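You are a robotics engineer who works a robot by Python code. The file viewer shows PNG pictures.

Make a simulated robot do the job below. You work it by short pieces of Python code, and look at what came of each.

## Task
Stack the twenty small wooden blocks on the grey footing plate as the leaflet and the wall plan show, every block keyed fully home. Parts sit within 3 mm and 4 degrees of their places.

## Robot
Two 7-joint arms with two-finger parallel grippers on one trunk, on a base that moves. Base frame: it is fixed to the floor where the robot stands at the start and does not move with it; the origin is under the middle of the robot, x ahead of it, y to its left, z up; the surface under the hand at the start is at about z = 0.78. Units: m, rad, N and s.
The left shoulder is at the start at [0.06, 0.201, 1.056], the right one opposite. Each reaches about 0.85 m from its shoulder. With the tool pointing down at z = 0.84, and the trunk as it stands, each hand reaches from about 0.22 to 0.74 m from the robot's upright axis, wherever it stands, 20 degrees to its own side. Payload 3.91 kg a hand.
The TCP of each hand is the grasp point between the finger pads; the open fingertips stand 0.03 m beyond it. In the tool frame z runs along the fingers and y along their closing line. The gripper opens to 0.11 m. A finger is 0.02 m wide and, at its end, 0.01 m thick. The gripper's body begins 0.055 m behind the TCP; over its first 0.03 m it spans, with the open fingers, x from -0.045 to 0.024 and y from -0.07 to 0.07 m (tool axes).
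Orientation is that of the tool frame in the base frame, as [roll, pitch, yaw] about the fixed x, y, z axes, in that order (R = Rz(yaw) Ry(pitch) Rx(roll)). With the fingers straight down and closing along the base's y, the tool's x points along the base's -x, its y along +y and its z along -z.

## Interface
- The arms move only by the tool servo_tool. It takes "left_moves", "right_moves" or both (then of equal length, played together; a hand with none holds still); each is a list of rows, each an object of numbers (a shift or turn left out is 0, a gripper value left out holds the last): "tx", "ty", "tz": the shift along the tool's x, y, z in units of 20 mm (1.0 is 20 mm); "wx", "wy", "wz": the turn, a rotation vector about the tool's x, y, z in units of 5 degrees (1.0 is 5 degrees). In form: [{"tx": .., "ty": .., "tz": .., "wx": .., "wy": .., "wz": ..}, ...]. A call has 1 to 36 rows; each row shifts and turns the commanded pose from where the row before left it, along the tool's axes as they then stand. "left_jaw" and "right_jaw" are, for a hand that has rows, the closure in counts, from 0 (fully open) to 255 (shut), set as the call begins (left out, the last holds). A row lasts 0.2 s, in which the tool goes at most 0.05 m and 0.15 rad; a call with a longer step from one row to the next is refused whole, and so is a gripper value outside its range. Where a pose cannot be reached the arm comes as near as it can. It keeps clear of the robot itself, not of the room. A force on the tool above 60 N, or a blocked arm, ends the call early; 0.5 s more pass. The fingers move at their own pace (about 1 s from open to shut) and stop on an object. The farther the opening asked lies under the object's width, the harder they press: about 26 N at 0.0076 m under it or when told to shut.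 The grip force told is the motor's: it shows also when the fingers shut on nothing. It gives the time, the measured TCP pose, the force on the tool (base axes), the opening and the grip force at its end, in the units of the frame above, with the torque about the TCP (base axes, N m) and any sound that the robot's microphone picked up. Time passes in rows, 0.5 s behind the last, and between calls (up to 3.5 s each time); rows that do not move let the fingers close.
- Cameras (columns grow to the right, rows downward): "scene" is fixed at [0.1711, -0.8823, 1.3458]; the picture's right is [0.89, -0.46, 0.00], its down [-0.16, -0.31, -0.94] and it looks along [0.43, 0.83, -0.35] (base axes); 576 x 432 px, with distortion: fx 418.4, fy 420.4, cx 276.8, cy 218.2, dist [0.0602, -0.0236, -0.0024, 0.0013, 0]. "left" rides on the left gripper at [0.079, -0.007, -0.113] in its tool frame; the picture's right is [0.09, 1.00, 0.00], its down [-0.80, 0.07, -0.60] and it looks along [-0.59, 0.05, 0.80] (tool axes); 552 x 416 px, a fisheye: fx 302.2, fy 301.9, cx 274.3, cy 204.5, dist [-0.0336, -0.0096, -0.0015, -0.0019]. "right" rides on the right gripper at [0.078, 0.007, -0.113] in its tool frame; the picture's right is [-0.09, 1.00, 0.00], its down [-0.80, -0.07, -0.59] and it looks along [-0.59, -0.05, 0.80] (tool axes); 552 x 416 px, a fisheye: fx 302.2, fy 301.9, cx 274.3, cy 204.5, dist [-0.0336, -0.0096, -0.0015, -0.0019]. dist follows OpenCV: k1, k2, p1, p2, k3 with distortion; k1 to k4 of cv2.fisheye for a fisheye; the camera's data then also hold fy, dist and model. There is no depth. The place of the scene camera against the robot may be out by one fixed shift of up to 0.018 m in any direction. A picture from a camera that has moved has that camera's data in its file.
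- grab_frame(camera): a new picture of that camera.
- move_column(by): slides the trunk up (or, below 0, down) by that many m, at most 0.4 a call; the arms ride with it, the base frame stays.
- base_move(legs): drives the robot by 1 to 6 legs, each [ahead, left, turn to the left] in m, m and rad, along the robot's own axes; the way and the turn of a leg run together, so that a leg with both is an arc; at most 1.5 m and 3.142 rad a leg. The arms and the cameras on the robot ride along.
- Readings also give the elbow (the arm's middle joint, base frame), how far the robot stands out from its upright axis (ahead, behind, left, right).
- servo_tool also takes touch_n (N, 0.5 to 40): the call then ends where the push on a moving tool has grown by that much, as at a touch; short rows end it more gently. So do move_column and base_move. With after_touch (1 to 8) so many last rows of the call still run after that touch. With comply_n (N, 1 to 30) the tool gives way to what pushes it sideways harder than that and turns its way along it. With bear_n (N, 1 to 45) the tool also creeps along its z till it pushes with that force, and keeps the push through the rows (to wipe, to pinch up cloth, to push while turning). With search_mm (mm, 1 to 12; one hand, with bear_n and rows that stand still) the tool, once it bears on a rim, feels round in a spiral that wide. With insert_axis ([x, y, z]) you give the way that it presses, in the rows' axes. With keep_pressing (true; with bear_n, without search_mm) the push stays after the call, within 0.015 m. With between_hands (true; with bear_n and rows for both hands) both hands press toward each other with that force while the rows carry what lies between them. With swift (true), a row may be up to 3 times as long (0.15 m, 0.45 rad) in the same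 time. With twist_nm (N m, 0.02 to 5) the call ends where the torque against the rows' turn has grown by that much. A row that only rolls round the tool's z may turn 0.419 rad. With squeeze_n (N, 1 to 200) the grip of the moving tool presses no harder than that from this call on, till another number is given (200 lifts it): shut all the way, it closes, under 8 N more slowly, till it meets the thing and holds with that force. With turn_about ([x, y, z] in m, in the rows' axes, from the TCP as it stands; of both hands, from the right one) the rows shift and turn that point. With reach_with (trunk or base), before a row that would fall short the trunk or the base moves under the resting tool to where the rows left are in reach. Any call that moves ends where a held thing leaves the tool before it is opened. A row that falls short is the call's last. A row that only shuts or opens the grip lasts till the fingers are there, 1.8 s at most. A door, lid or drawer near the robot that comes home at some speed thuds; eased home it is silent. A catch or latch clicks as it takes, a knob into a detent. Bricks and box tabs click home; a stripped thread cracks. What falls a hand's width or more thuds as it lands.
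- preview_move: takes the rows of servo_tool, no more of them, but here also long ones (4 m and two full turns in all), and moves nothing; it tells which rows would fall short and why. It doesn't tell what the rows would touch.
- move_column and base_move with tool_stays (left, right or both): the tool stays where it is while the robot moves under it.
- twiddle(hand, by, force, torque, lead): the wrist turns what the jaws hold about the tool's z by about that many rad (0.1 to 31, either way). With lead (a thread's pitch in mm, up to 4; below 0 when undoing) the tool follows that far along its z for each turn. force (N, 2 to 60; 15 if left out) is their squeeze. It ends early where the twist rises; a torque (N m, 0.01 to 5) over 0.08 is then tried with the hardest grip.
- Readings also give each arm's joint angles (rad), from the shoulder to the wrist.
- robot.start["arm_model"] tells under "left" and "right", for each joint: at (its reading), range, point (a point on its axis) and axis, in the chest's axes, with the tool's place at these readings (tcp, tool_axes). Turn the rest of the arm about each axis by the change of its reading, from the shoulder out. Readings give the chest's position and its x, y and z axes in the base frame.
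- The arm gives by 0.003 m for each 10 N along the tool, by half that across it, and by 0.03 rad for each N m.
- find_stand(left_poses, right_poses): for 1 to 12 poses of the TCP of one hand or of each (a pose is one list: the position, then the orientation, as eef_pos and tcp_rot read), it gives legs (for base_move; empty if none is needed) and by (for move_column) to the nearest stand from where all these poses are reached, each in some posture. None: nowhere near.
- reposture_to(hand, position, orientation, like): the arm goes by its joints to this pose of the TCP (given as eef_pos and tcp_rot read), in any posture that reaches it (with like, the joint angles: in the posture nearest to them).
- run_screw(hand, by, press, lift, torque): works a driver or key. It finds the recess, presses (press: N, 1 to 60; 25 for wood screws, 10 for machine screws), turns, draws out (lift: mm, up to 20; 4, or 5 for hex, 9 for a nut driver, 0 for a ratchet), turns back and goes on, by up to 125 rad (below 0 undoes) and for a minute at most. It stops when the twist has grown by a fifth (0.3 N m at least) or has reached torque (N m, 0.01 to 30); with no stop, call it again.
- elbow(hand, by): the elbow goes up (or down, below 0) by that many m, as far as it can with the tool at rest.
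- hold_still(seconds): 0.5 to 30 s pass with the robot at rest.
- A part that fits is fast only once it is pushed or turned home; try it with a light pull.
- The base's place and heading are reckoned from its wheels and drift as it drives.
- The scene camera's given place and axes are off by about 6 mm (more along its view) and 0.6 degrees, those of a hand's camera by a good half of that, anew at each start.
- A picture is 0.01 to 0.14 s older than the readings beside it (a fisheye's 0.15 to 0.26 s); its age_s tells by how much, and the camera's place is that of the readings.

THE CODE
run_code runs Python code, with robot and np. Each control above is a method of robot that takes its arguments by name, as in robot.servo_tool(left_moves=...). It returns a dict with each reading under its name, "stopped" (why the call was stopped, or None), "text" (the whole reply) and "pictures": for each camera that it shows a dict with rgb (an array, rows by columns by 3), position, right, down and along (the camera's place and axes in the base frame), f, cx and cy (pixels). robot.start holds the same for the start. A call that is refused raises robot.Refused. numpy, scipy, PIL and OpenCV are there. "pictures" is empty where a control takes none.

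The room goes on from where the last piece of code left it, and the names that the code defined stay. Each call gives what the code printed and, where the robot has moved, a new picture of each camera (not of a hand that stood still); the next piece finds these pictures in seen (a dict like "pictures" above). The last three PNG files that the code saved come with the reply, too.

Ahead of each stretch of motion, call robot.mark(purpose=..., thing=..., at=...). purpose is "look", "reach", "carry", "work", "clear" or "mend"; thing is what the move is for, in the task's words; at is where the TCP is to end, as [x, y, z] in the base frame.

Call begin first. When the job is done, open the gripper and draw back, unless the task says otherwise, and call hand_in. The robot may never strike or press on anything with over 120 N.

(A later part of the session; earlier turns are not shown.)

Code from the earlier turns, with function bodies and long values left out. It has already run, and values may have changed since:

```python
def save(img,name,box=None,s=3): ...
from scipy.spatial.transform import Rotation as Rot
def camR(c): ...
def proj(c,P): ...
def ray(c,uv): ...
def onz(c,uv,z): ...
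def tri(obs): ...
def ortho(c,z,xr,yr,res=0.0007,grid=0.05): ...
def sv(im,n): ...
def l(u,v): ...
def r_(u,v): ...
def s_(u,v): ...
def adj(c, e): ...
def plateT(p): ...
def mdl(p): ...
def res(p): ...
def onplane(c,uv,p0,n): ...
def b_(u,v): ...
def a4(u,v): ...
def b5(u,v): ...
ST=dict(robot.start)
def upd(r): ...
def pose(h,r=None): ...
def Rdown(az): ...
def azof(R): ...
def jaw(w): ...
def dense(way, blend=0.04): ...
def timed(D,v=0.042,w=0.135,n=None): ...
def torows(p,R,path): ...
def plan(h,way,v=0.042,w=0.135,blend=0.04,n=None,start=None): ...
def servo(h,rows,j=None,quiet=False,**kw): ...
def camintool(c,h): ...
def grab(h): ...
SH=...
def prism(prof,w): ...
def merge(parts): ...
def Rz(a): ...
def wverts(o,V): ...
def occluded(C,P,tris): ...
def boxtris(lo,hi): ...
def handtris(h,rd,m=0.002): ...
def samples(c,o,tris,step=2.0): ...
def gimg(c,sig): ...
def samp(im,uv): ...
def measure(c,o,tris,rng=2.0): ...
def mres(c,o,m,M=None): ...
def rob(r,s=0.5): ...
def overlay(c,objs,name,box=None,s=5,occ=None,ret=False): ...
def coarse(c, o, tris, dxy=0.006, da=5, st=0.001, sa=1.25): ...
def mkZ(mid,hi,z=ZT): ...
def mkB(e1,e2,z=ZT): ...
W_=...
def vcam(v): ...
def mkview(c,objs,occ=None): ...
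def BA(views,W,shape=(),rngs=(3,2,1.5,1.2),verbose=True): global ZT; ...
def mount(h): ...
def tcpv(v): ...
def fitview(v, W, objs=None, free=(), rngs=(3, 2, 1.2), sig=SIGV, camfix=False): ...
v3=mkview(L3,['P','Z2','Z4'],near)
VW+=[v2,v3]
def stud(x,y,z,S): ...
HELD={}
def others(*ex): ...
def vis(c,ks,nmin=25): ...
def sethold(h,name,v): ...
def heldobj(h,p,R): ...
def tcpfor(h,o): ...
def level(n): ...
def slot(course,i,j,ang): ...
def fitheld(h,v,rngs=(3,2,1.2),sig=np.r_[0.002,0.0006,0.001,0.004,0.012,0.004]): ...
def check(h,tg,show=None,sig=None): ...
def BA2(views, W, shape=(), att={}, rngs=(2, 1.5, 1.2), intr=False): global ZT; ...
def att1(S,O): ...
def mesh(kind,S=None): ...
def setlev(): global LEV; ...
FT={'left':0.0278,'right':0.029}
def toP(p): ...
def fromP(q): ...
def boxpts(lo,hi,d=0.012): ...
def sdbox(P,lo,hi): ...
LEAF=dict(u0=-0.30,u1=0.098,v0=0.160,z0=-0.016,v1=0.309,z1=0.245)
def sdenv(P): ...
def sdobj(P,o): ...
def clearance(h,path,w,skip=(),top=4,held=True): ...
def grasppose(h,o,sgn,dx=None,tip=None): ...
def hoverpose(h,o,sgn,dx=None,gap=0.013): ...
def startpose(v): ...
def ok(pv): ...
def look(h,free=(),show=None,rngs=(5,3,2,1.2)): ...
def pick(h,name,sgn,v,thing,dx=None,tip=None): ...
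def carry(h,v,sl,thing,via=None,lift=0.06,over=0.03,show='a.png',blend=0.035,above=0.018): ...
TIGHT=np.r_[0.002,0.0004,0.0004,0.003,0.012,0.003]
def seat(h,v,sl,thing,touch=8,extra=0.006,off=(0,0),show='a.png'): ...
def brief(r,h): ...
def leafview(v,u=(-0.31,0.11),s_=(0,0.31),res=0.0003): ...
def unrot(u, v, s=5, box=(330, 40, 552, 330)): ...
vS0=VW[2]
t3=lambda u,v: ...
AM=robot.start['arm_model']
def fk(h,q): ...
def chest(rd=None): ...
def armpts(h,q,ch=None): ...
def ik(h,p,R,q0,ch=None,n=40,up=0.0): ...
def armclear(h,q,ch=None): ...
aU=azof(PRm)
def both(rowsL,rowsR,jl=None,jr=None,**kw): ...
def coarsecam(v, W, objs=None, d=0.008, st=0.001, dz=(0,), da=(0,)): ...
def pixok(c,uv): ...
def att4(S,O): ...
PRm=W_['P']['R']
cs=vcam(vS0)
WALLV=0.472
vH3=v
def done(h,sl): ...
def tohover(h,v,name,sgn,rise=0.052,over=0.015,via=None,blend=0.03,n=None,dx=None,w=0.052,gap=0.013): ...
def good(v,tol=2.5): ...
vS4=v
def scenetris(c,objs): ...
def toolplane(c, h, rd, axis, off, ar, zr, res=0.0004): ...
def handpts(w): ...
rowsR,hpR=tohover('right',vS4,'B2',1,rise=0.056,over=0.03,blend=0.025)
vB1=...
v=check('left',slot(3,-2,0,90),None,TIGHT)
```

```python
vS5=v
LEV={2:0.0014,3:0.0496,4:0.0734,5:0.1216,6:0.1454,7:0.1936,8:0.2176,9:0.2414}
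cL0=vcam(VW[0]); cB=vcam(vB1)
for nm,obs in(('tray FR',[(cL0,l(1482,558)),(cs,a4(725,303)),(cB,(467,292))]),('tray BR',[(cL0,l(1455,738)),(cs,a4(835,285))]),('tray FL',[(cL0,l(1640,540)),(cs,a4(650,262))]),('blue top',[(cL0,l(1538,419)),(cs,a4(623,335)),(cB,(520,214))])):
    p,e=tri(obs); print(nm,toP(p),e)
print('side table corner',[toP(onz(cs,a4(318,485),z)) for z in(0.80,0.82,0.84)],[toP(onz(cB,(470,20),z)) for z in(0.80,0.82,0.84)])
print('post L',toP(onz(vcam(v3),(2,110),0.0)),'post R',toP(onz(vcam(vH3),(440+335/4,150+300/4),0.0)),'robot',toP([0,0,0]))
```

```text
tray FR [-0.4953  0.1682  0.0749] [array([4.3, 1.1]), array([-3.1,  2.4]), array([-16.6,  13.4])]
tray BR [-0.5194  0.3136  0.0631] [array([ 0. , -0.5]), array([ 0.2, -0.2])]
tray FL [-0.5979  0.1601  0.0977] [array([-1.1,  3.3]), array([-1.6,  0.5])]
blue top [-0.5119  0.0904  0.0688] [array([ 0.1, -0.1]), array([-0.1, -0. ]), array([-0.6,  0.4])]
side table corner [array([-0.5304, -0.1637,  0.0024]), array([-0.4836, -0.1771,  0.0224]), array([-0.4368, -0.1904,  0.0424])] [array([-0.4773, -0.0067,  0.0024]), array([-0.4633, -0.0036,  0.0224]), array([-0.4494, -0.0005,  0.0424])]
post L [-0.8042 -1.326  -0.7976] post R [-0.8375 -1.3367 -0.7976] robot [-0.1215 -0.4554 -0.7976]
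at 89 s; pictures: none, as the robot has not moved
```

```python
def sdpoly(q,poly):
    # convex polygon (ccw), signed distance
    poly=np.array(poly); dmin=np.full(len(q),9.); ins=np.full(len(q),-9.)
    for a,b in zip(poly,np.roll(poly,-1,0)):
        e=b-a; t=np.clip((q-a)@e/(e@e),0,1); dmin=np.minimum(dmin,np.linalg.norm(q-a-t[:,None]*e,axis=1)); ins=np.maximum(ins,(q-a)@np.array([e[1],-e[0]])/np.linalg.norm(e))
    return np.where(ins<0,ins,dmin)
def ext(d,u,u0,u1):
    du=np.maximum(u0-u,u-u1); return np.where((d>0)&(du>0),np.hypot(d,du),np.maximum(d,du))
def sdenv(P):
    Q=toP(P); out={}; Lf=LEAF
    out['leaflet']=ext(sdpoly(Q[:,1:],[(Lf['v0'],Lf['z0']),(Lf['v0']+0.006,Lf['z0']),(Lf['v1']+0.005,Lf['z1']-0.002),(Lf['v1'],Lf['z1'])]),Q[:,0],Lf['u0'],Lf['u1'])
    out['strut']=ext(sdpoly(Q[:,1:],[(0.165,-0.014),(0.335,-0.014),(0.30,0.22)]),Q[:,0],-0.255,0.028)
    out['foot']=sdbox(Q,(Lf['u0'],0.16,-0.03),(Lf['u1'],0.35,-0.011))
    out['wall']=WALLV-Q[:,1]; out['plan']=sdbox(Q,(-0.305,0.466,0.27),(0.36,0.5,0.75))
    out['table']=sdbox(Q,(-0.43,-0.19,-0.05),(0.43,0.46,-SH['pt'])); out['plate']=sdbox(Q,(-0.13,-0.115,-0.02),(0.13,0.115,0))
    out['sideL']=sdbox(Q,(-1.2,-0.2,-0.05),(-0.458,0.46,0.032)); out['tray']=sdbox(Q,(-1.2,-0.1,0),(-0.497,0.33,0.08))
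    out['sideR']=sdbox(Q,(0.46,-0.2,-0.05),(1.2,0.46,0.04)); out['rack']=sdbox(Q,(0.49,-0.14,0),(1.0,0.3,0.16))
    return out
WALLV=0.474
def Ry(a): return Rot.from_rotvec([0,a,0]).as_matrix()
def Rx(a): return Rot.from_rotvec([a,0,0]).as_matrix()
def leanpose(h,o,sgn,dx,tip,pitch=0,roll=0,yaw=0,dy=0):
    R=Rz(np.radians(yaw))@o['R']@Rx(np.radians(roll))@Ry(np.radians(pitch))@Rdown(0 if sgn>0 else np.pi)
    return o['p']+o['R']@np.array([dx,dy,tip])-R[:,2]*FT[h],R
def standch(U,V,psi,dz=0):
    p=fromP([U,V,0]); p[2]=1.0556+dz; return p,Rz(azof(W_['P']['R'])+np.pi/2+np.radians(psi))
def armclear(h,q,ch=None,skip=()):
    P=armpts(h,q,ch); res=[]
    for nm,a,b,r in(('upper',P[1],P[3],np.full(25,0.075)),('fore',P[3],P[5],np.linspace(0.06,0.043,25))):
        X=a+(b-a)*np.linspace(0,1,25)[:,None]; d=sdenv(X)
        for k,o in W_.items():
            if k!='P' and k not in skip and k not in [x[0] for x in HELD.values()]: d[k]=sdobj(X,o)
        k=min(d,key=lambda k:(d[k]-r).min()); res.append(((d[k]-r).min(),nm+'-'+k))
    m=min(res); return '%s %.0f'%(m[1],m[0]*1000)
def swivels(h,p,R,ch,q0=None,N=14,skip=()):
    rng=np.random.default_rng(0); lim=np.array(AM[h]['range']); out=[]
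    sh=armpts(h,AM[h]['at'],ch)[1]; wr=p-R[:,2]*0.205; D=np.linalg.norm(wr-sh)
    for i in range(N):
        q=np.array(q0 if q0 is not None else AM[h]['at'])+rng.normal(size=7)*[0.4,0.3,0.9,0.3,0.9,0.4,1.5]*(i>0); q[5]=abs(q[5]); q=np.clip(q,lim[:,0]+0.1,lim[:,1]-0.1)
        q,e=ik(h,p,R,q,ch,n=60)
        if e<0.001:
            el=armpts(h,q,ch)[3]; u=(wr-sh)/D; a=el-sh-u*((el-sh)@u); up=np.array([0,0,1.])-u*u[2]; up/=np.linalg.norm(up); lf=np.cross(up,u)
            out.append((round(np.degrees(np.arctan2(a@lf,a@up))),q,armclear(h,q,ch,skip)))
    out.sort(key=lambda a:a[0]); print('  wrist dist %.3f'%D,'wrist',toP(wr).round(3))
    for s_,q,c in out[::max(1,len(out)//5)]: print('    swivel',s_,q.round(2),c)
    return out
HB=dict(HELD); HELD.clear()
SL=standch(-0.16,-0.34,-25,0.03)
for nm,args,w,skip in(('Z11',(1,-0.008,0.013,0,14,0),0.05,()),('Z12',(-1,-0.012,0.015,-20,0,0),0.048,('Z11',)),('Z12',(-1,-0.012,0.015,-25,0,3),0.048,('Z11',)),('Z13',(1,0.005,0.024,60,0,17),0.058,('Z11','Z12')),('Z13',(1,0.005,0.024,65,0,15),0.058,('Z11','Z12'))):
    p,R=leanpose('left',W_[nm],*args); print(nm,args,'tool z',(PRm.T@R[:,2]).round(2),'tool x',(PRm.T@R[:,0]).round(2)); clearance('left',[(p,R)],w,skip=skip,top=6); swivels('left',p,R,SL,skip=skip)
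HELD.update(HB)
```

```text
Z11 (1, -0.008, 0.013, 0, 14, 0) tool z [ 0.24  0.04 -0.97] tool x [ 0.15 -0.99  0.  ]
  clear: finger-Z11 3mm@0, finger-table 3mm@0, finger-foot 19mm@0, body-leaflet 26mm@0, finger-sideL 30mm@0, body-sideL 30mm@0
  wrist dist 0.511 wrist [-0.429  0.293  0.223]
    swivel -13 [ 0.3   0.94 -0.64  1.33  0.64  0.86 -0.5 ] fore-leaflet 54
    swivel -3 [ 0.42  0.89 -0.42  1.33  0.4   0.8  -0.36] fore-leaflet 58
    swivel 5 [ 0.51  0.86 -0.25  1.33  0.23  0.78 -0.25] fore-leaflet 60
    swivel 11 [ 0.59  0.85 -0.12  1.33  0.09  0.77 -0.16] fore-leaflet 61
    swivel 16 [ 0.66  0.85  0.    1.33 -0.05  0.77 -0.07] fore-leaflet 61
    swivel 41 [ 0.98  0.92  0.56  1.33 -0.63  0.86  0.29] fore-leaflet 61
Z12 (-1, -0.012, 0.015, -20, 0, 0) tool z [ 0.34  0.06 -0.94] tool x [-0.93 -0.16 -0.34]
  clear: body-wall 8mm@0, finger-Z12 9mm@0, finger-table 10mm@0, finger-foot 22mm@0, wrist-wall 29mm@0, finger-wall 30mm@0
  wrist dist 0.604 wrist [-0.415  0.39   0.218]
    swivel -29 [ 0.33  1.24 -0.86  0.76  0.94  1.21 -1.92] fore-leaflet 9
    swivel -2 [ 0.48  1.15 -0.35  0.76  0.43  1.1  -1.77] fore-leaflet 28
    swivel 24 [ 0.66  1.13  0.15  0.76 -0.09  1.07 -1.57] fore-wall 41
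    swivel 29 [ 0.69  1.14  0.24  0.76 -0.17  1.07 -1.54] fore-wall 41
    swivel 42 [ 0.77  1.17  0.49  0.76 -0.43  1.1  -1.44] fore-wall 41
Z12 (-1, -0.012, 0.015, -25, 0, 3) tool z [ 0.41  0.09 -0.91] tool x [-0.88 -0.2  -0.42]
  clear: finger-Z12 9mm@0, finger-table 9mm@0, body-wall 10mm@0, cam-tray 17mm@0, finger-foot 22mm@0, finger-wall 31mm@0
  wrist dist 0.600 wrist [-0.433  0.382  0.21 ]
    swivel -29 [ 0.36  1.23 -0.84  0.79  1.03  1.21 -1.96] fore-leaflet 22
    swivel -1 [ 0.52  1.13 -0.33  0.79  0.52  1.08 -1.81] fore-leaflet 43
    swivel 27 [ 0.72  1.12  0.21  0.79 -0.04  1.03 -1.59] fore-wall 49
    swivel 30 [ 0.74  1.13  0.27  0.79 -0.1   1.03 -1.56] fore-wall 49
    swivel 46 [ 0.84  1.17  0.57  0.79 -0.41  1.06 -1.44] fore-wall 49
Z13 (1, 0.005, 0.024, 60, 0, 17) tool z [ 0.85  0.18 -0.5 ] tool x [-0.49 -0.11 -0.87]
  clear: cam-table -4mm@0, finger-Z13 3mm@0, body-strut 6mm@0, body-wall 9mm@0, finger-table 15mm@0, cam-foot 15mm@0
  wrist dist 0.601 wrist [-0.386  0.372  0.124]
    swivel -16 [ 0.4   1.34 -0.59  0.78  1.46  1.29 -2.18] fore-leaflet -14
    swivel 8 [ 0.55  1.28 -0.17  0.78  1.07  1.13 -2.13] fore-leaflet 7
    swivel 11 [ 0.57  1.28 -0.11  0.78  1.01  1.11 -2.12] fore-leaflet 9
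    swivel 38 [ 0.74  1.3   0.37  0.78  0.5   0.99 -1.96] fore-leaflet 28
    swivel 46 [ 0.79  1.33  0.53  0.78  0.33  0.96 -1.9 ] fore-leaflet 32
    swivel 65 [ 0.89  1.4   0.85  0.78 -0.06  0.95 -1.74] fore-leaflet 40
    swivel 71 [ 0.91  1.43  0.94  0.78 -0.18  0.95 -1.69] fore-leaflet 41
    swivel 98 [ 0.98  1.59  1.39  0.78 -0.73  1.03 -1.49] upper-tray 33
    swivel 120 [ 0.98  1.73  1.75  0.78 -1.13  1.16 -1.39] upper-tray -1
Z13 (1, 0.005, 0.024, 65, 0, 15) tool z [ 0.89  0.16 -0.42] tool x [-0.42 -0.07 -0.91]
  clear: cam-table -15mm@0, finger-Z13 4mm@0, body-wall 7mm@0, body-strut 9mm@0, cam-foot 14mm@0, finger-table 14mm@0
  wrist dist 0.613 wrist [-0.397  0.378  0.106]
    swivel -14 [ 0.46  1.39 -0.55  0.68  1.48  1.36 -2.19] fore-leaflet -6
    swivel 8 [ 0.58  1.35 -0.16  0.68  1.11  1.23 -2.15] fore-leaflet 13
    swivel 10 [ 0.59  1.35 -0.13  0.68  1.07  1.22 -2.15] fore-leaflet 15
    swivel 13 [ 0.61  1.35 -0.07  0.68 -2.13 -1.21  1.01] fore-leaflet 18
    swivel 38 [ 0.75  1.37  0.38  0.69  0.56  1.1  -2.02] fore-leaflet 35
    swivel 47 [ 0.8   1.39  0.54  0.68  0.38  1.07 -1.96] fore-leaflet 39
    swivel 68 [ 0.89  1.47  0.89  0.68 -0.02  1.05 -1.82] fore-leaflet 47
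    swivel 76 [ 0.91  1.5   1.02  0.68 -0.18  1.06 -1.77] fore-leaflet 48
    swivel 123 [ 0.95  1.76  1.8   0.69 -1.06  1.22 -1.51] upper-tray 1
at 89 s; pictures: none, as the robot has not moved
```

```python
def seat(h,v,sl,thing,touch=6,extra=0.007,off=(0,0),show='a.png',push=0.0015):
    tg=slot(*sl); tg2=dict(tg,p=tg['p']+W_['P']['R']@np.r_[off,0]); p0,R0_=startpose(v); gp,gR=tcpfor(h,tg2); z0=p0[2]-gp[2]
    zs=[z for z in (0.0155,0.013,0.0105,0.008,0.0055,0.003,0.001,-0.001,-0.003,-0.005,-0.007,-0.009) if -extra-1e-4<z<z0-0.0005]
    if push: zs+=[zs[-1]-push]
    rows=torows(p0,R0_,[(gp+[0,0,z],gR) for z in zs])
    robot.mark(purpose='work',thing=thing,at=gp.tolist())
    r=servo(h,rows,touch_n=touch,**(dict(after_touch=1) if push else {}))
    return check(h,tg,show,sig=TIGHT)
done('left',(3,-2,0,90))
p0,R0_=startpose(vS5); pk=fromP([-0.42,-0.02,0.16]); Rk=Rdown(aU+np.radians(283))
rows,path=plan('left',[(p0+[0,0,0.045],R0_),(pk,Rk)],start=(p0,R0_),blend=0.03); clearance('left',path,0.05)
robot.mark(purpose='clear',thing='first beam; toward the stepped block left of the leaflet',at=pk.tolist())
if ok(robot.preview_move(left_moves=rows)):
    r=servo('left',[{},{}]+rows,jaw(0.05)); vLp=look('left',[], 'c.png')
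    vB2=look('right',['B2'])
    v=pick('right','B2',1,vB2,'second beam (course 3, right)',tip=0.005)
    if v: v=carry('right',v,(3,2,0,-90),'second beam to course 3, right',lift=0.10,over=0.02,blend=0.04,show='b.png')
    if good(v): fitheld('right',v,sig=np.r_[0.002,0.0005,0.002,0.004,0.012,0.004]); v=seat('right',v,(3,2,0,-90),'key the second beam home')
```

```text
clear: finger-B1 9mm@0, finger-Z1 38mm@0, finger-Z4 38mm@0, finger-Z5 54mm@0
left t 93.6 pos [0.3349, 0.4057, 0.9576] F [0.1, -0.1, 0.0] M [-0.02, 0.03, -0.01] w 0.05 
{'P': (66, 1.0), 'Z2': (195, 0.74), 'Z4': (28, 0.65), 'Z3': (268, 0.79)} [ 0.9  1.7 -0.2 -2.3 -1.3 -1.8]
{'B3': (359, 0.73), 'Z9': (89, 0.75), 'Z7': (133, 0.94), 'Z8': (67, 0.83), 'B4': (91, 0.95), 'Z10': (16, 0.12), 'B2': (523, 0.81)} [-1.  -1.3 -0.1  2.3  1.4 -0. ]
  B2 shift mm [ 0.  -0.1  0. ] deg 0.0
  clear: finger-table 5mm@5, finger-B2 11mm@3, finger-B3 13mm@5, body-B2 57mm@5
right t 96.0 pos [0.4987, -0.2901, 0.8162] F [0.9, -0.5, -0.2] M [-0.03, 0.0, 0.0] w 0.0521 
right t 97.0 pos [0.4989, -0.2919, 0.8161] F [-0.6, 0.5, -0.7] M [-0.01, -0.01, 0.0] w 0.0288 
{'B3': (443, 0.79), 'Z9': (50, 0.71), 'Z7': (78, 0.82), 'B4': (45, 0.98), 'B2': (474, 0.55)} [-1.5  0.9  0.2  0.2  0.6 -1.1] moved [0.4 0.2 0. ]
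in hand B2 [ 0.888  -1.115  35.0844] [ 0.0781 -0.0475 -0.0762]
  clear: held-Z5 8mm@16, held-Z6 8mm@16, held-B3 35mm@0, finger-B3 37mm@0
right t 101.0 pos [0.4892, -0.0478, 0.8998] F [-0.2, 0.0, -0.8] M [0.02, 0.02, 0.01] w 0.0288 
{'P': (35, 1.0), 'Z1': (249, 0.77), 'Z2': (64, 0.83), 'Z4': (147, 0.91), 'Z5': (307, 0.93), 'B1': (421, 0.81), 'B3': (33, 0.59), 'Z8': (64, 0.76)} [ 0.0004  0.0009 -0.0008 -0.0008 -0.0003  0.0011]
held shift mm [-0.0455 -0.0188  0.1087] deg [-0.0022 -0.2132  0.0485] fit 474 0.56
ERR mm [ 0.01 -0.33 19.14] deg [-0.14  0.2  -0.19] in hand [ 0.8 -1.1 35.2]
held shift mm [-0.003  -0.0329  0.0222] deg [-0.0021 -0.0026  0.0408] fit 469 0.55
right t 103.2 pos [0.4888, -0.0489, 0.8907] F [1.2, -0.3, 0.8] M [-0.09, 0.0, 0.03] w 0.0288 
   | a touch in row 6; it went on from row 12
{'P': (30, 1.0), 'Z1': (262, 0.81), 'Z2': (55, 0.77), 'Z4': (124, 0.95), 'Z5': (325, 0.87), 'B1': (399, 0.8), 'Z8': (57, 0.75)} [ 0.0001  0.0011 -0.0005 -0.0028  0.0015  0.0013]
held shift mm [ 0.7179 -0.0288 -0.592 ] deg [-0.0049  0.6911  0.0422] fit 455 0.51
ERR mm [ 0.83 -0.21  9.06] deg [-0.17 -0.41 -0.07] in hand [ 1.6 -1.2 34.6]
at 103 s; pictures: scene, right, left, c.png, b.png, a.png
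```

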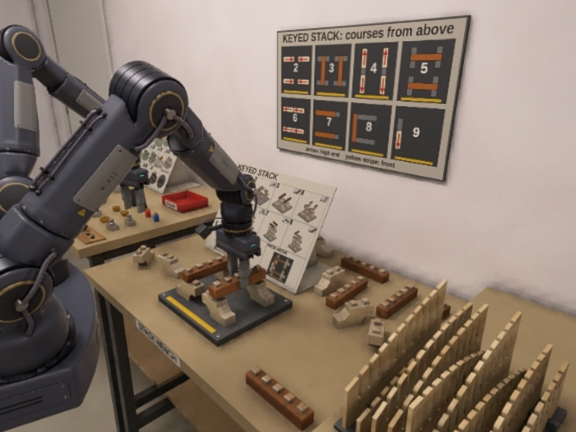

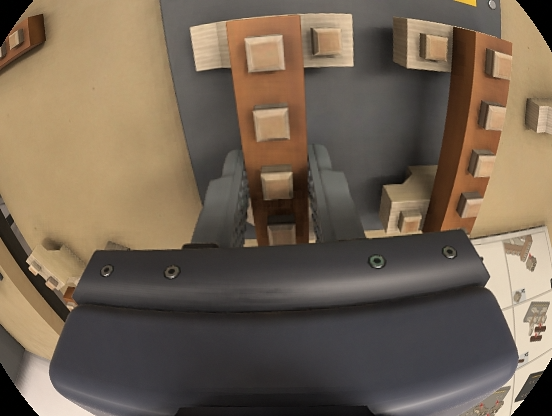

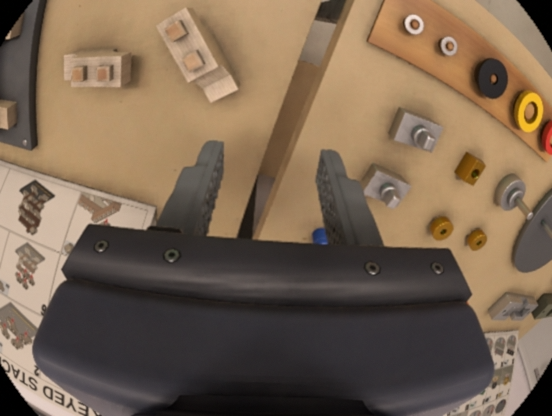

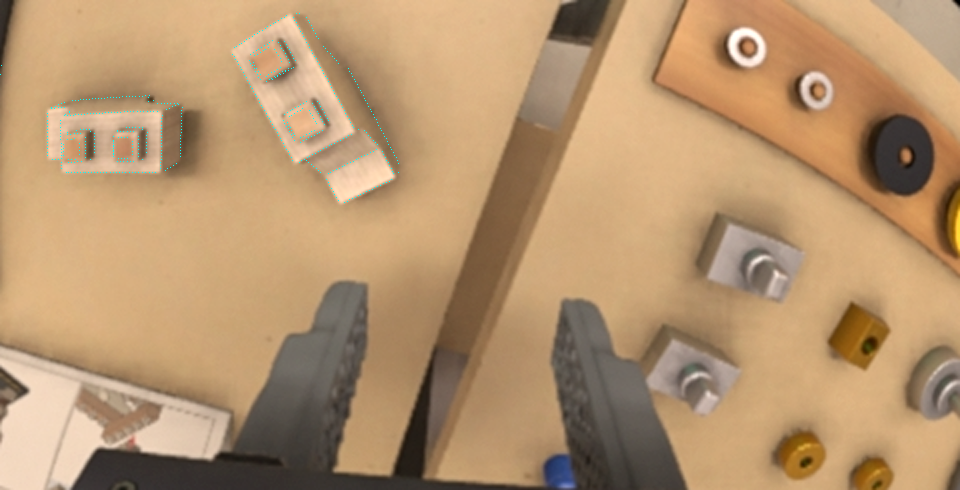

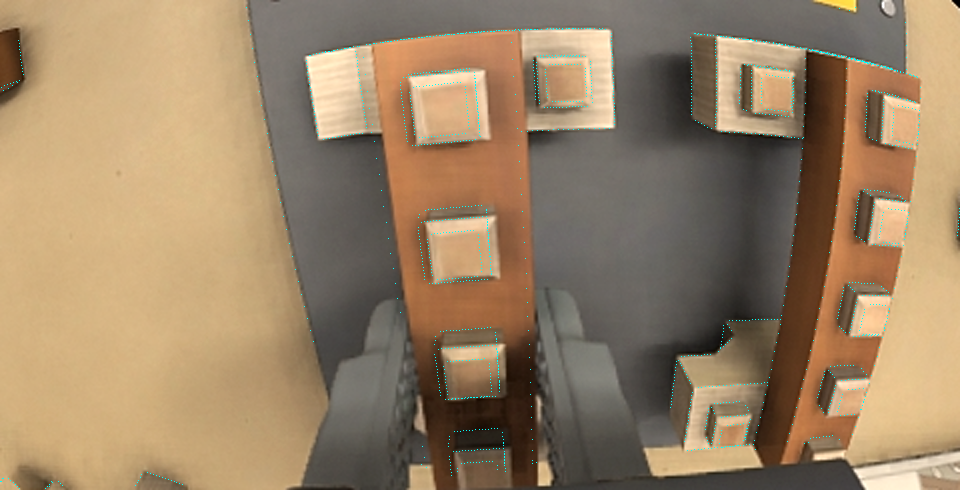

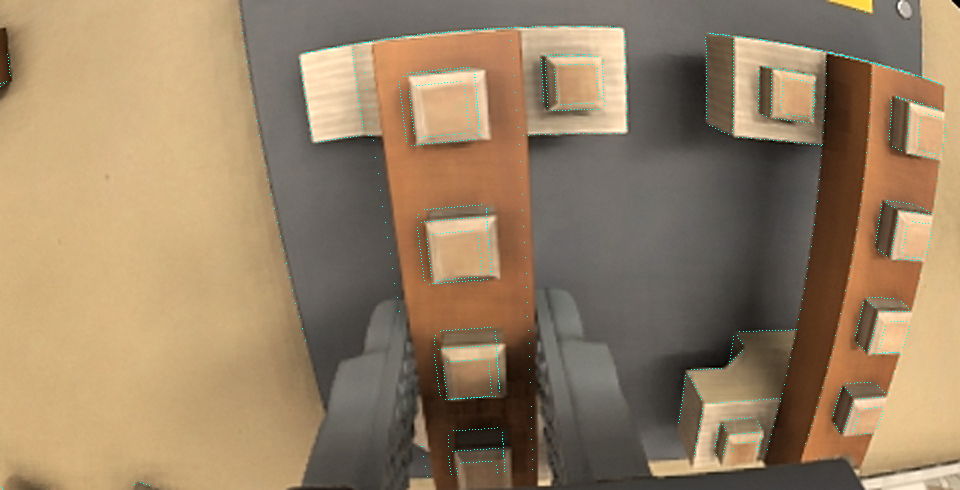

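```python
YC={'left':0.00095,'right':0.00085}
def centre(h):
    n,hp,hR=HELD[h]; ax=hR[:,0]; hp=hp.copy(); hp[1]=YC[h]; HELD[h]=(n,hp,hR)
centre('right'); MED=np.r_[0.002,0.0005,0.002,0.004,0.012,0.004]
for i in range(2): fitheld('right',v,rngs=(2,1.5,1.2),sig=MED)
tg=slot(3,2,0,-90); print(HELD['right'][1],PRm.T@(W_['B2']['p']-tg['p'])*1000,np.degrees(Rot.from_matrix(tg['R'].T@W_['B2']['R']).as_rotvec()))
overlay(vcam(v),list(W_.values()),'b.png',box=(140,0,420,245),s=4)
```

```text
held shift mm [ 0.0063 -0.267  -0.0807] deg [-0.055  -0.0279  0.135 ] fit 490 0.75
held shift mm [-0.0007 -0.0063  0.0055] deg [-0.0196  0.004   0.0257] fit 490 0.74
[0.0016 0.0006 0.0345] [-0.9466 -0.2161  9.1384] [-0.2496 -0.3823 -0.234 ]
at 103 s; pictures: b.png
```

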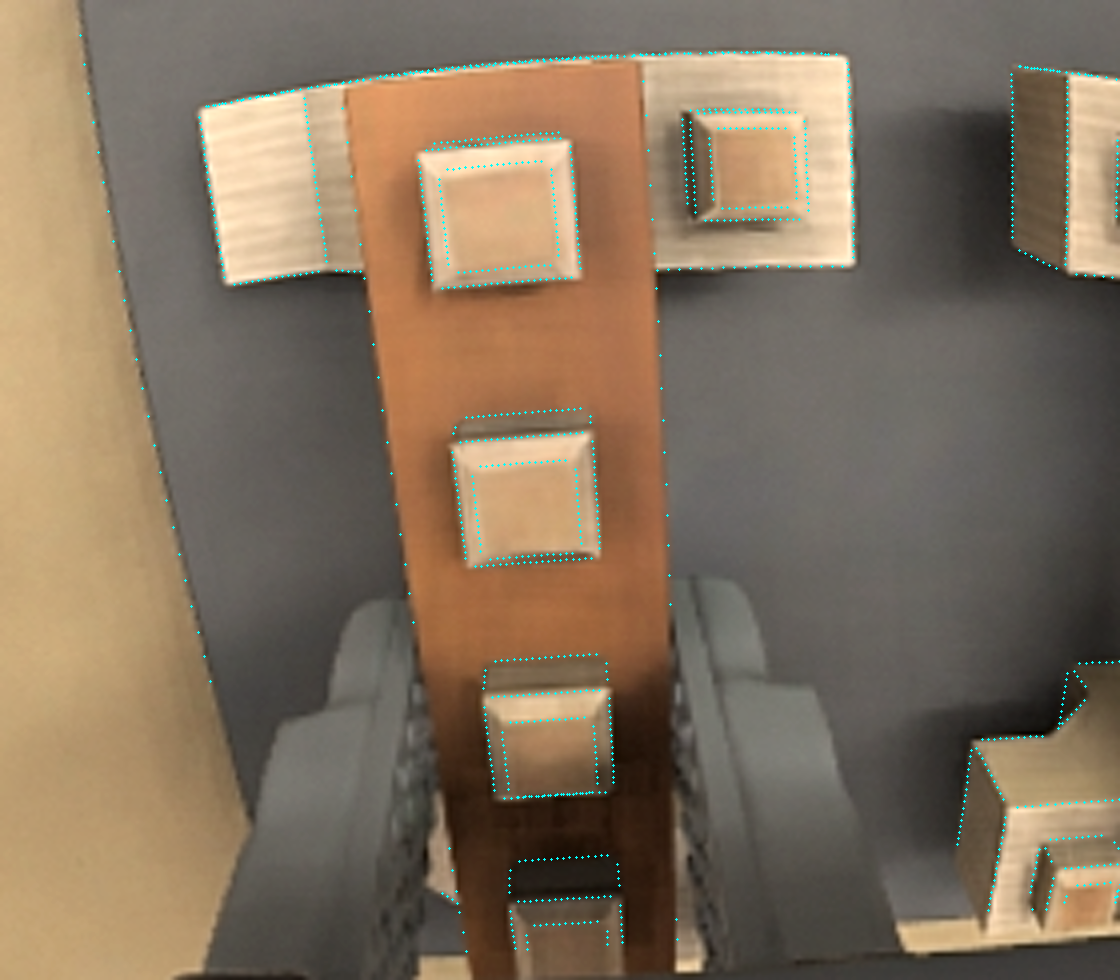

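```python
def pick(h,name,sgn,v,thing,dx=None,tip=None):
    p0,R0_=startpose(v); g,Rg=grasppose(h,W_[name],sgn,dx,tip); g=g-Rg[:,1]*YC[h]
    mid=np.r_[g[:2],max(p0[2]-0.012,g[2]+0.005)]
    rows,path=plan(h,[(mid,Rg),(g,Rg)],v=0.012,start=(p0,R0_),blend=0.008)
    cl=clearance(h,path,ST[h+'_grip_width'])
    if cl[0][1][0]<0.001: print('too tight'); return None
    robot.mark(purpose='reach',thing=thing,at=g.tolist())
    r=servo(h,rows,touch_n=8)
    if r['stopped']: return None
    return shut(h,name)
def shut(h,name):
    r=servo(h,[{}],255)
    if r['stopped'] or not 0.027<r[h+'_grip_width']<0.031: return None
    c=grab(h); v=mkview(c,vis(c,others(name)),list(W_))
    if v['objs']: print(fitview(v,W_,rngs=(5,3,2,1.2)),(v['e']*1000).round(1))
    p,R=tcpv(v); o=W_[name]; hR=R.T@o['R']; ax=hR[:,0].copy(); ax[1]=0; ax/=np.linalg.norm(ax); ay=np.array([0,np.sign(hR[1,1]),0])
    HELD[h]=(name,R.T@(o['p']-p),np.array([ax,ay,np.cross(ax,ay)]).T); centre(h)
    best=None; H0=HELD[h]
    for dx_ in(0,-0.0015,0.0015):
        HELD[h]=(name,H0[1]+H0[2][:,0]*dx_,H0[2]); q=fitheld(h,v,rngs=(2.5,1.5,1.2),sig=np.r_[0.002,0.0004,0.001,0.003,0.01,0.003],quiet=True)
        if best is None or q>best[0]+0.01: best=(q,HELD[h])
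    HELD[h]=best[1]; W_[name]=heldobj(h,p,R); v['q']=best[0]; print('in hand',(HELD[h][1]*1000).round(1),'quality',best[0]); return v
def fitheld(h,v,rngs=(3,2,1.2),sig=None,quiet=False):
    sig=MED if sig is None else sig
    name,hp,hR=HELD[h]; p,R=tcpv(v); c=vcam(v); x=np.zeros(6); M=mesh(W_[name]['k'])
    def ob(x): return dict(W_[name],p=p+R@(hp+x[:3]),R=R@Rot.from_rotvec(x[3:]).as_matrix()@hR)
    for rng in rngs:
        o=ob(x); m=measure(c,o,scenetris(c,[o]),rng)
        f=lambda x:np.r_[rob(mres(c,ob(x),m,M),0.25*rng)*m['w']/0.8,x/sig]
        for it in range(4):
            r0=f(x); J=np.stack([(f(x+np.eye(6)[i]*1e-6)-r0)/1e-6 for i in range(6)],1); x=x-np.linalg.solve(J.T@J,J.T@r0)
    r=mres(c,ob(x),m,M); HELD[h]=(name,hp+x[:3],Rot.from_rotvec(x[3:]).as_matrix()@hR); W_[name]=ob(x); q=round(float((np.abs(r)<0.6).sum()/m['N']),2); v['q']=q
    if not quiet: print('held shift mm',(x[:3]*1000).round(2),'deg',np.degrees(x[3:]).round(2),'fit',len(r),q)
    return q
def good(v,tol=2.5): return v is not None and v['q']>=0.63 and np.hypot(*v['err'][:2])<tol and np.abs(v['rerr']).max()<1.5 and 13<v['err'][2]<24
v=seat('right',v,(3,2,0,-90),'key the second beam home')
```

```text
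right t 105.3 pos [0.4892, -0.0505, 0.8823] F [-0.1, -1.1, 4.5] M [0.03, 0.09, 0.01] w 0.0288 
   | a touch in row 6; it went on from row 9
{'P': (32, 1.0), 'Z1': (271, 0.81), 'Z2': (43, 0.84), 'Z4': (108, 0.91), 'Z5': (283, 0.88), 'B1': (381, 0.79), 'Z8': (55, 0.84)} [ 0.0005 -0.0004  0.0009 -0.003   0.0004 -0.0011]
held shift mm [-0.05  0.02 -0.01] deg [-0.02 -0.06 -0.02] fit 499 0.77
ERR mm [-0.35 -0.31  0.73] deg [ 0.17 -0.21  0.25] in hand [ 1.5  0.6 34.5]
at 105 s; pictures: scene, right, a.png
```

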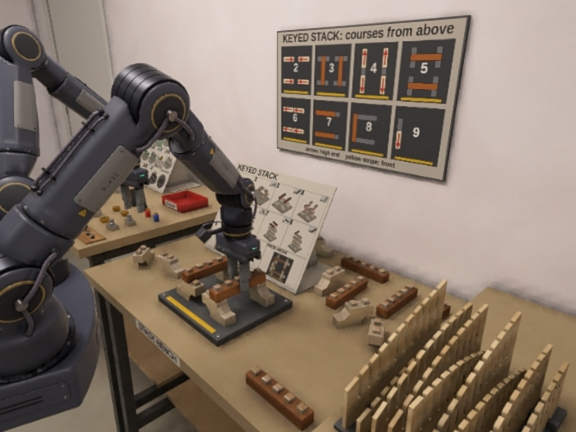

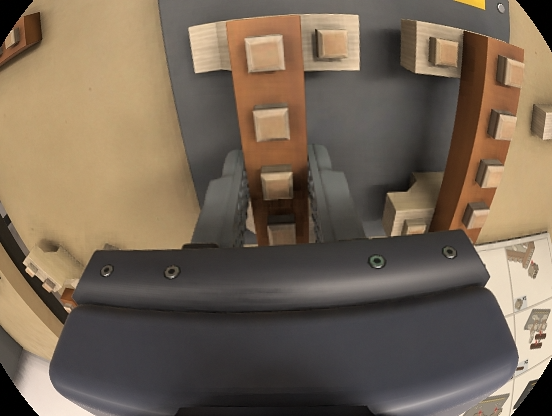

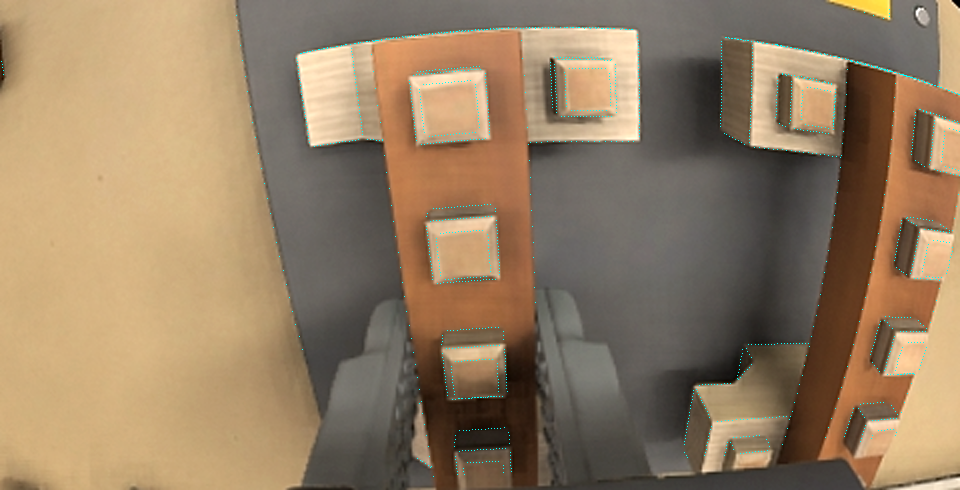

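```python
vS6=v; done('right',(3,2,0,-90))
def ride(pR,ch0,ch1,n=8):
    p,R=pR; a0,a1=azof(ch0[1]),azof(ch1[1]); da=(a1-a0+np.pi)%(2*np.pi)-np.pi
    return [(ch0[0]+(ch1[0]-ch0[0])*f+Rz(da*f)@(p-ch0[0]),Rz(da*f)@R) for f in np.linspace(0,1,n)]
ch0=(chest()[0],Rz(ST['robot x, y, heading'][2])); SL=standch(-0.12,-0.34,-25,0.03)
hp,hR=hoverpose('right',W_['Z7'],-1); pk,Rk=ride((hp+[0,0,0.045],hR),SL,ch0)[-1]; print(toP(pk),np.degrees(azof(Rk)))
p0,R0_=startpose(vS6)
rows,path=plan('right',[(p0+[0,0,0.045],R0_),(pk+[0,0,0.02],Rk),(pk,Rk)][::2],start=(p0,R0_),blend=0.03); clearance('right',path,0.05)
up=(ch0[0]+[0,0,0.03],ch0[1])
clearance('right',ride((pk+[0,0,0.03],Rk),up,SL),0.05); pl=pose('left'); rl=ride((pl[0]+[0,0,0.03],pl[1]),up,SL); clearance('left',rl,0.05); print('left after',toP(rl[-1][0]),np.degrees(azof(PRm.T@rl[-1][1])))
d=ch0[1].T@(SL[0]-ch0[0]); dth=azof(SL[1])-azof(ch0[1]); print(d,dth)
print(robot.preview_move(right_moves=rows)['text'])
```

```text
[0.1802 0.1038 0.0996] 178.45834575147595
  clear: finger-B2 6mm@2, finger-Z6 30mm@2, finger-Z5 40mm@0, finger-Z4 56mm@0
  clear: finger-Z7 59mm@6, finger-Z8 70mm@7, finger-B2 80mm@0, finger-B4 86mm@5
  clear: finger-tray 90mm@0, finger-leaflet 98mm@7, body-leaflet 110mm@7, finger-strut 119mm@7
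left after [-0.3466  0.1327  0.1902] -86.08897057599809
[0.1104 0.0289 0.0296] -0.15937886258053652
every row is in reach
at 105 s; pictures: scene
```

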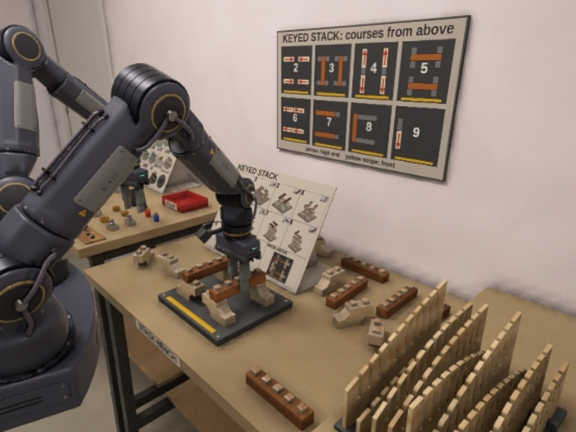

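```python
ODO=[np.eye(3),np.zeros(3)]; RAW=dict(ST)
def fix():
    Q,t=ODO
    for h in('left','right'):
        ST[h+'_eef_pos']=(Q@np.array(RAW[h+'_eef_pos'])+t).tolist(); ST[h+'_tcp_rot']=(Rot.from_matrix(Q)*Rot.from_euler('xyz',RAW[h+'_tcp_rot'])).as_euler('xyz').tolist(); ST[h+'_elbow']=(Q@np.array(RAW[h+'_elbow'])+t).tolist()
    ST['chest position']=(Q@np.array(RAW['chest position'])+t).tolist(); ST['chest axes']=(np.array(RAW['chest axes'])@Q.T).tolist()
def upd(r):
    for k,v in r.items():
        if k!='pictures': ST[k]=v; RAW[k]=v
    fix(); return r
def grab(h):
    r=robot.grab_frame(camera=h); c=dict(r['pictures'][h]); c['rd']={k:v for k,v in ST.items() if k not in('pictures','text','arm_model')}; c['name']=h
    if h!='scene':
        Q,t=ODO; c['position']=Q@c['position']+t
        for k in('right','down','along'): c[k]=Q@c[k]
    return c
rows,path=plan('right',[(p0+[0,0,0.05],R0_),(pk,Rk)],start=(p0,R0_),blend=0.02); clearance('right',path,0.05)
robot.mark(purpose='clear',thing='second beam; toward the next stepped block',at=pk.tolist())
r=servo('right',[{},{}]+rows,jaw(0.05))
robot.mark(purpose='reach',thing='stepped blocks at the back left: raise the trunk and drive nearer',at=rl[-1][0].tolist())
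r=upd(robot.move_column(by=0.03)); print(r['stopped'],r['chest position'])
if not r['stopped']:
    r=upd(robot.base_move(legs=[[0.108,0.032,-0.159]])); print(r['text'])
    print(toP(chest()[0]),np.degrees(azof(PRm.T@chest()[1]))-90)
```

```text
clear: finger-B2 10mm@3, finger-Z6 31mm@3, finger-Z5 40mm@0, finger-Z4 55mm@0
right t 108.6 pos [0.6207, -0.1359, 0.898] F [-0.3, -0.6, 0.8] M [-0.01, 0.03, 0.03] w 0.0498 
None [0.0021, 0.001, 1.0846]
t: 111.2
left_eef_pos: [0.5055, 0.3711, 0.9873]
left_tcp_rot: [3.138, -0.004, -2.794]
left_wrist_force: [-0.6, 0.5, -0.5]
left_moment: [0.03, -0.01, 0.02]
left_grip_width: 0.05
left_gripper_force: 0.0
left_joint angles: [0.101, 0.157, -0.457, 1.977, -0.305, 0.862, 0.138]
left_elbow: [0.2716, 0.3218, 1.3961]
right_eef_pos: [0.7032, -0.211, 0.9265]
right_tcp_rot: [-3.137, -0.003, 2.957]
right_wrist_force: [0.3, 0.0, -0.1]
right_moment: [-0.01, 0.02, -0.01]
right_grip_width: 0.0498
right_gripper_force: 0.2
right_joint angles: [-0.171, 1.035, -0.072, 1.037, -0.316, 1.14, 0.304]
right_elbow: [0.4193, -0.2449, 1.2649]
trunk travel left (down, up): [-0.529, 0.061]
robot x, y, heading: [0.1094, 0.0218, -0.159]
stands out: [0.669, 0.287, 0.467, 0.287]
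chest position: [0.1135, 0.023, 1.0851]
chest axes: [[0.9875, -0.1575, -0.0026], [0.1575, 0.9875, -0.0007], [0.0026, 0.0003, 1.0]]
stops so far: 1, the hardest at 99 N
[-0.1125 -0.34    0.2875] -24.987547908944947
at 111 s; pictures: scene, right, left
```

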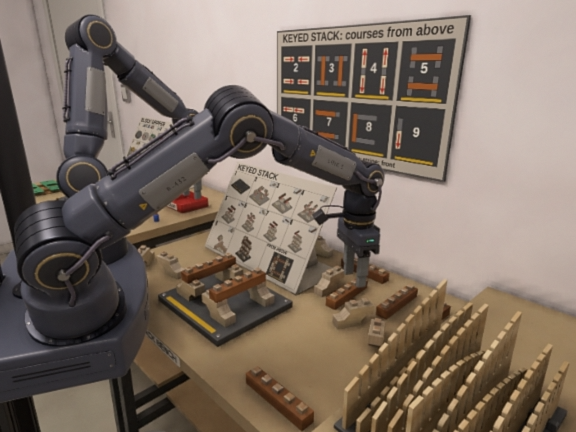

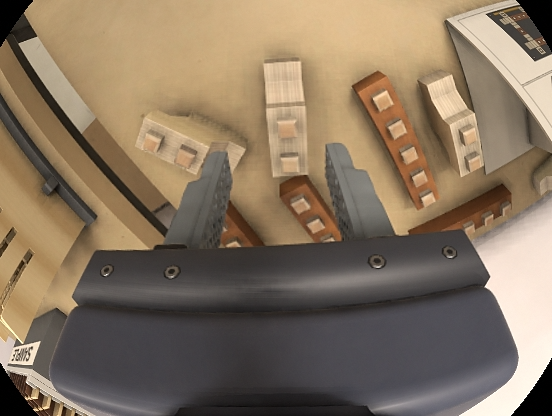

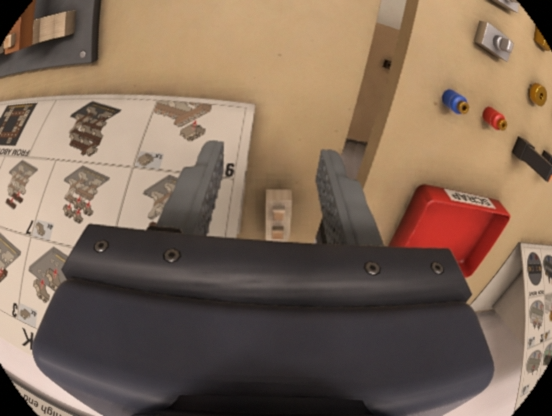

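```python
def relocate(d=0.012):
    A=[];B=[];ang=[]
    for h in('left','right'):
        c=grab(h); v=mkview(c,vis(c,others()),list(W_))
        if not v['objs']: continue
        b=coarsecam(v,W_,d=d,st=0.0015,da=np.radians([-1,-0.5,0,0.5,1])); q=fitview(v,W_,rngs=(3,2,1.2),sig=np.r_[[0.006]*3,[0.006]*3])
        p,R=tcpv(v); p0,R0_=pose(h); print(h,b,q,'\n  tcp diff',(p-p0)*1000,np.degrees(Rot.from_matrix(R@R0_.T).as_rotvec()))
        A.append(p0);B.append(p);ang.append(Rot.from_matrix(R@R0_.T).as_rotvec()[2]); overlay(vcam(v),list(W_.values()),{'left':'a.png','right':'b.png'}[h],box=(0,0,552,290))
    A=np.array(A);B=np.array(B); a=np.mean(ang)
    if len(A)==2:
        da=A[1]-A[0]; db=B[1]-B[0]; a=0.5*a+0.5*np.arctan2(da[0]*db[1]-da[1]*db[0],da[:2]@db[:2])
    t=B.mean(0)-Rz(a)@A.mean(0); t[2]=0; ODO[0]=Rz(a)@ODO[0]; ODO[1]=Rz(a)@ODO[1]+t; fix()
    print('correction deg',np.degrees(a),'stand',toP(chest()[0]),np.degrees(azof(PRm.T@chest()[1]))-90)
relocate()
vL=look('left'); vR=look('right',['Z10','B6','B4','B5','Z9','Z7','Z8'],'c.png',rngs=(2.5,2,1.5,1.2))
c=vcam(vL)
for nm,uv,z in(('other leaflet corner',(521,245),0.83),('its foot',(468,308),0.83),('tray',(419,186),0.868),('tray',(392,247),0.868)): print(nm,toP(onz(c,uv,z)))
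```

```text
left (np.float64(3.8823183307554583), array([-0.003, -0.003,  0.   ]), np.float64(0.008726646259971648)) {'P': (52, 0.98), 'Z4': (40, 0.44), 'Z11': (75, 0.55)} 
  tcp diff [-2.7946 -1.5372 -1.9648] [-0.176   0.1542  0.1846]
right (np.float64(3.771067372853988), array([-0.0015, -0.    ,  0.    ]), np.float64(0.0)) {'Z9': (260, 0.89), 'Z7': (307, 0.83), 'Z8': (266, 0.78), 'B4': (366, 0.83), 'B5': (151, 0.92), 'B6': (115, 0.94), 'B7': (33, 1.0), 'Z10': (27, 0.35)} 
  tcp diff [-3.0714 -0.1495  2.2869] [ 0.0612 -0.1365 -0.1587]
correction deg 0.015075876469662165 stand [-0.1123 -0.3431  0.2875] -24.97247203247528
{'P': (52, 0.96), 'Z4': (42, 0.42), 'Z11': (74, 0.57)} [-0.2 -0.  -0.4  0.9 -0.6 -1.4]
{'B7': (22, 1.0), 'Z10': (27, 0.5), 'B6': (84, 0.92), 'B4': (365, 0.84), 'B5': (140, 0.94), 'Z9': (262, 0.89), 'Z7': (306, 0.85), 'Z8': (252, 0.79)} [ 0.4  0.5 -1.   0.7  1.2  0.3]
  Z10 shift mm [1.3 1.6 0. ] deg 0.5
  B6 shift mm [-0.4 -0.2  0. ] deg -0.7
  B4 shift mm [-0.7 -0.5  0. ] deg 0.0
  B5 shift mm [-1.  -0.4  0. ] deg 0.0
  Z9 shift mm [-0.5 -0.1  0. ] deg 0.0
  Z7 shift mm [-0.9 -0.8  0. ] deg -0.2
  Z8 shift mm [-0.9 -0.4  0. ] deg 0.2
other leaflet corner [-0.8102  0.2694  0.0324]
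its foot [-0.799   0.4502  0.0324]
tray [-0.4961  0.177   0.0704]
tray [-0.5003  0.2615  0.0704]
at 111 s; pictures: a.png, b.png, c.png
```

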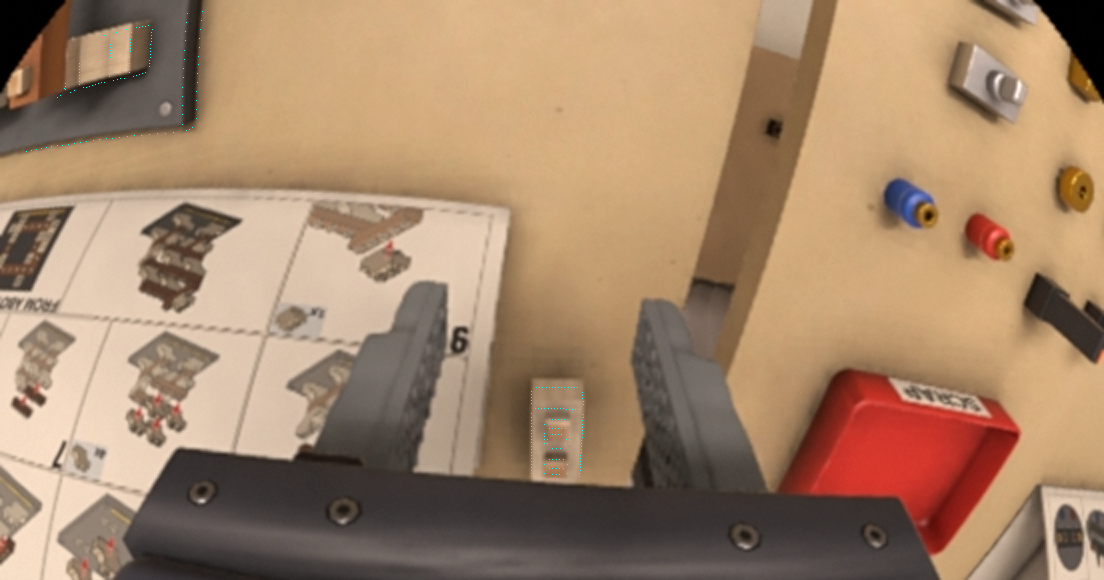

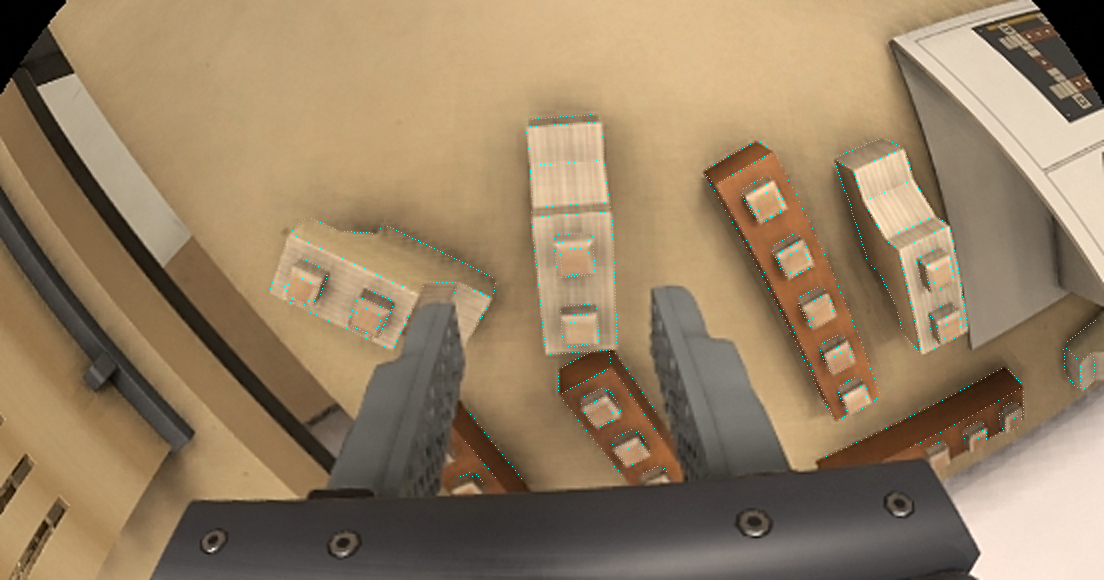

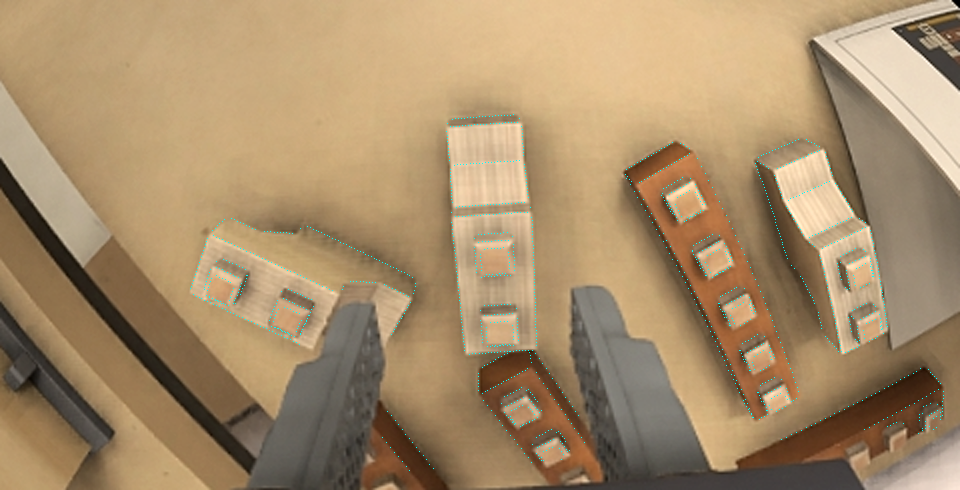

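```python
def armpath(h,path,skip=(),step=3):
    q=np.array(ST[h+'_joint angles']); out=[]
    for i,(p,R) in enumerate(path):
        q,e=ik(h,p,R,q)
        if i%step==0 or i==len(path)-1: out.append('%d:%s%s'%(i,armclear(h,q,None,skip),'' if e<0.002 else ' !%.3f'%e))
    print('  arm:',' | '.join(out),q.round(2)); return q
G11=lambda:leanpose('left',W_['Z11'],1,-0.006,0.016,0,12,0,0.0033)
g,Rg=G11(); hp=g-Rg[:,2]*0.062; p0,R0_=startpose(vL)
rowsL,pathL=plan('left',[(hp-Rg[:,2]*0.075+PRm@[-0.012,-0.05,0],Rg),(hp,Rg)],start=(p0,R0_),blend=0.04,v=0.03)
clearance('left',pathL,0.054); armpath('left',pathL); clearance('left',[(hp+(g-hp)*f,Rg) for f in np.linspace(0,1,6)],0.054)
p1,R1=startpose(vR); hpR,hR=hoverpose('right',W_['Z7'],-1); rowsR,pathR=plan('right',[(hpR,hR)],start=(p1,R1),n=len(rowsL))
robot.mark(purpose='reach',thing='stepped block 5 (right hand) and stepped block 6 beside the leaflet (left hand)',at=hpR.tolist())
r=both(rowsL,rowsR,jaw(0.054),None)
vL=look('left',['Z11'],'b.png'); print(armclear('left',ST['left_joint angles']))
v=look('right',['Z7'],'a.png')
```

```text
clear: body-leaflet 13mm@8, finger-Z11 25mm@9, finger-leaflet 36mm@6, finger-sideL 43mm@9
  arm: 0:fore-leaflet 181 | 3:fore-leaflet 146 | 6:fore-leaflet 106 | 9:fore-leaflet 71 [ 0.51  0.74 -0.35  1.28  0.23  0.95 -0.3 ]
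  clear: finger-table 7mm@5, finger-Z11 8mm@5, body-leaflet 14mm@1, finger-foot 18mm@5
left t 114.4 pos [0.6518, 0.4643, 0.887] F [0.8, -0.6, -0.4] M [0.0, -0.02, -0.01] w 0.0539 
right t 114.4 pos [0.7018, -0.2031, 0.8814] F [0.3, -0.7, -0.1] M [-0.01, 0.03, 0.02] w 0.0498 
{'Z12': (47, 0.44), 'Z13': (138, 0.71), 'Z10': (24, 0.46), 'Z11': (409, 0.75)} [-1.1  1.4  1.  -3.2 -3.2 -3.7]
  Z11 shift mm [-1.9  0.3  0. ] deg -1.0
fore-leaflet 74
{'Z9': (305, 0.86), 'Z8': (209, 0.9), 'B4': (346, 0.82), 'B5': (41, 0.98), 'B6': (34, 0.91), 'Z7': (372, 0.82)} [0.7 1.1 1.5 1.2 0.5 1.2]
  Z7 shift mm [-0.  0.  0.] deg 0.1
at 114 s; pictures: scene, right, left, b.png, a.png
```

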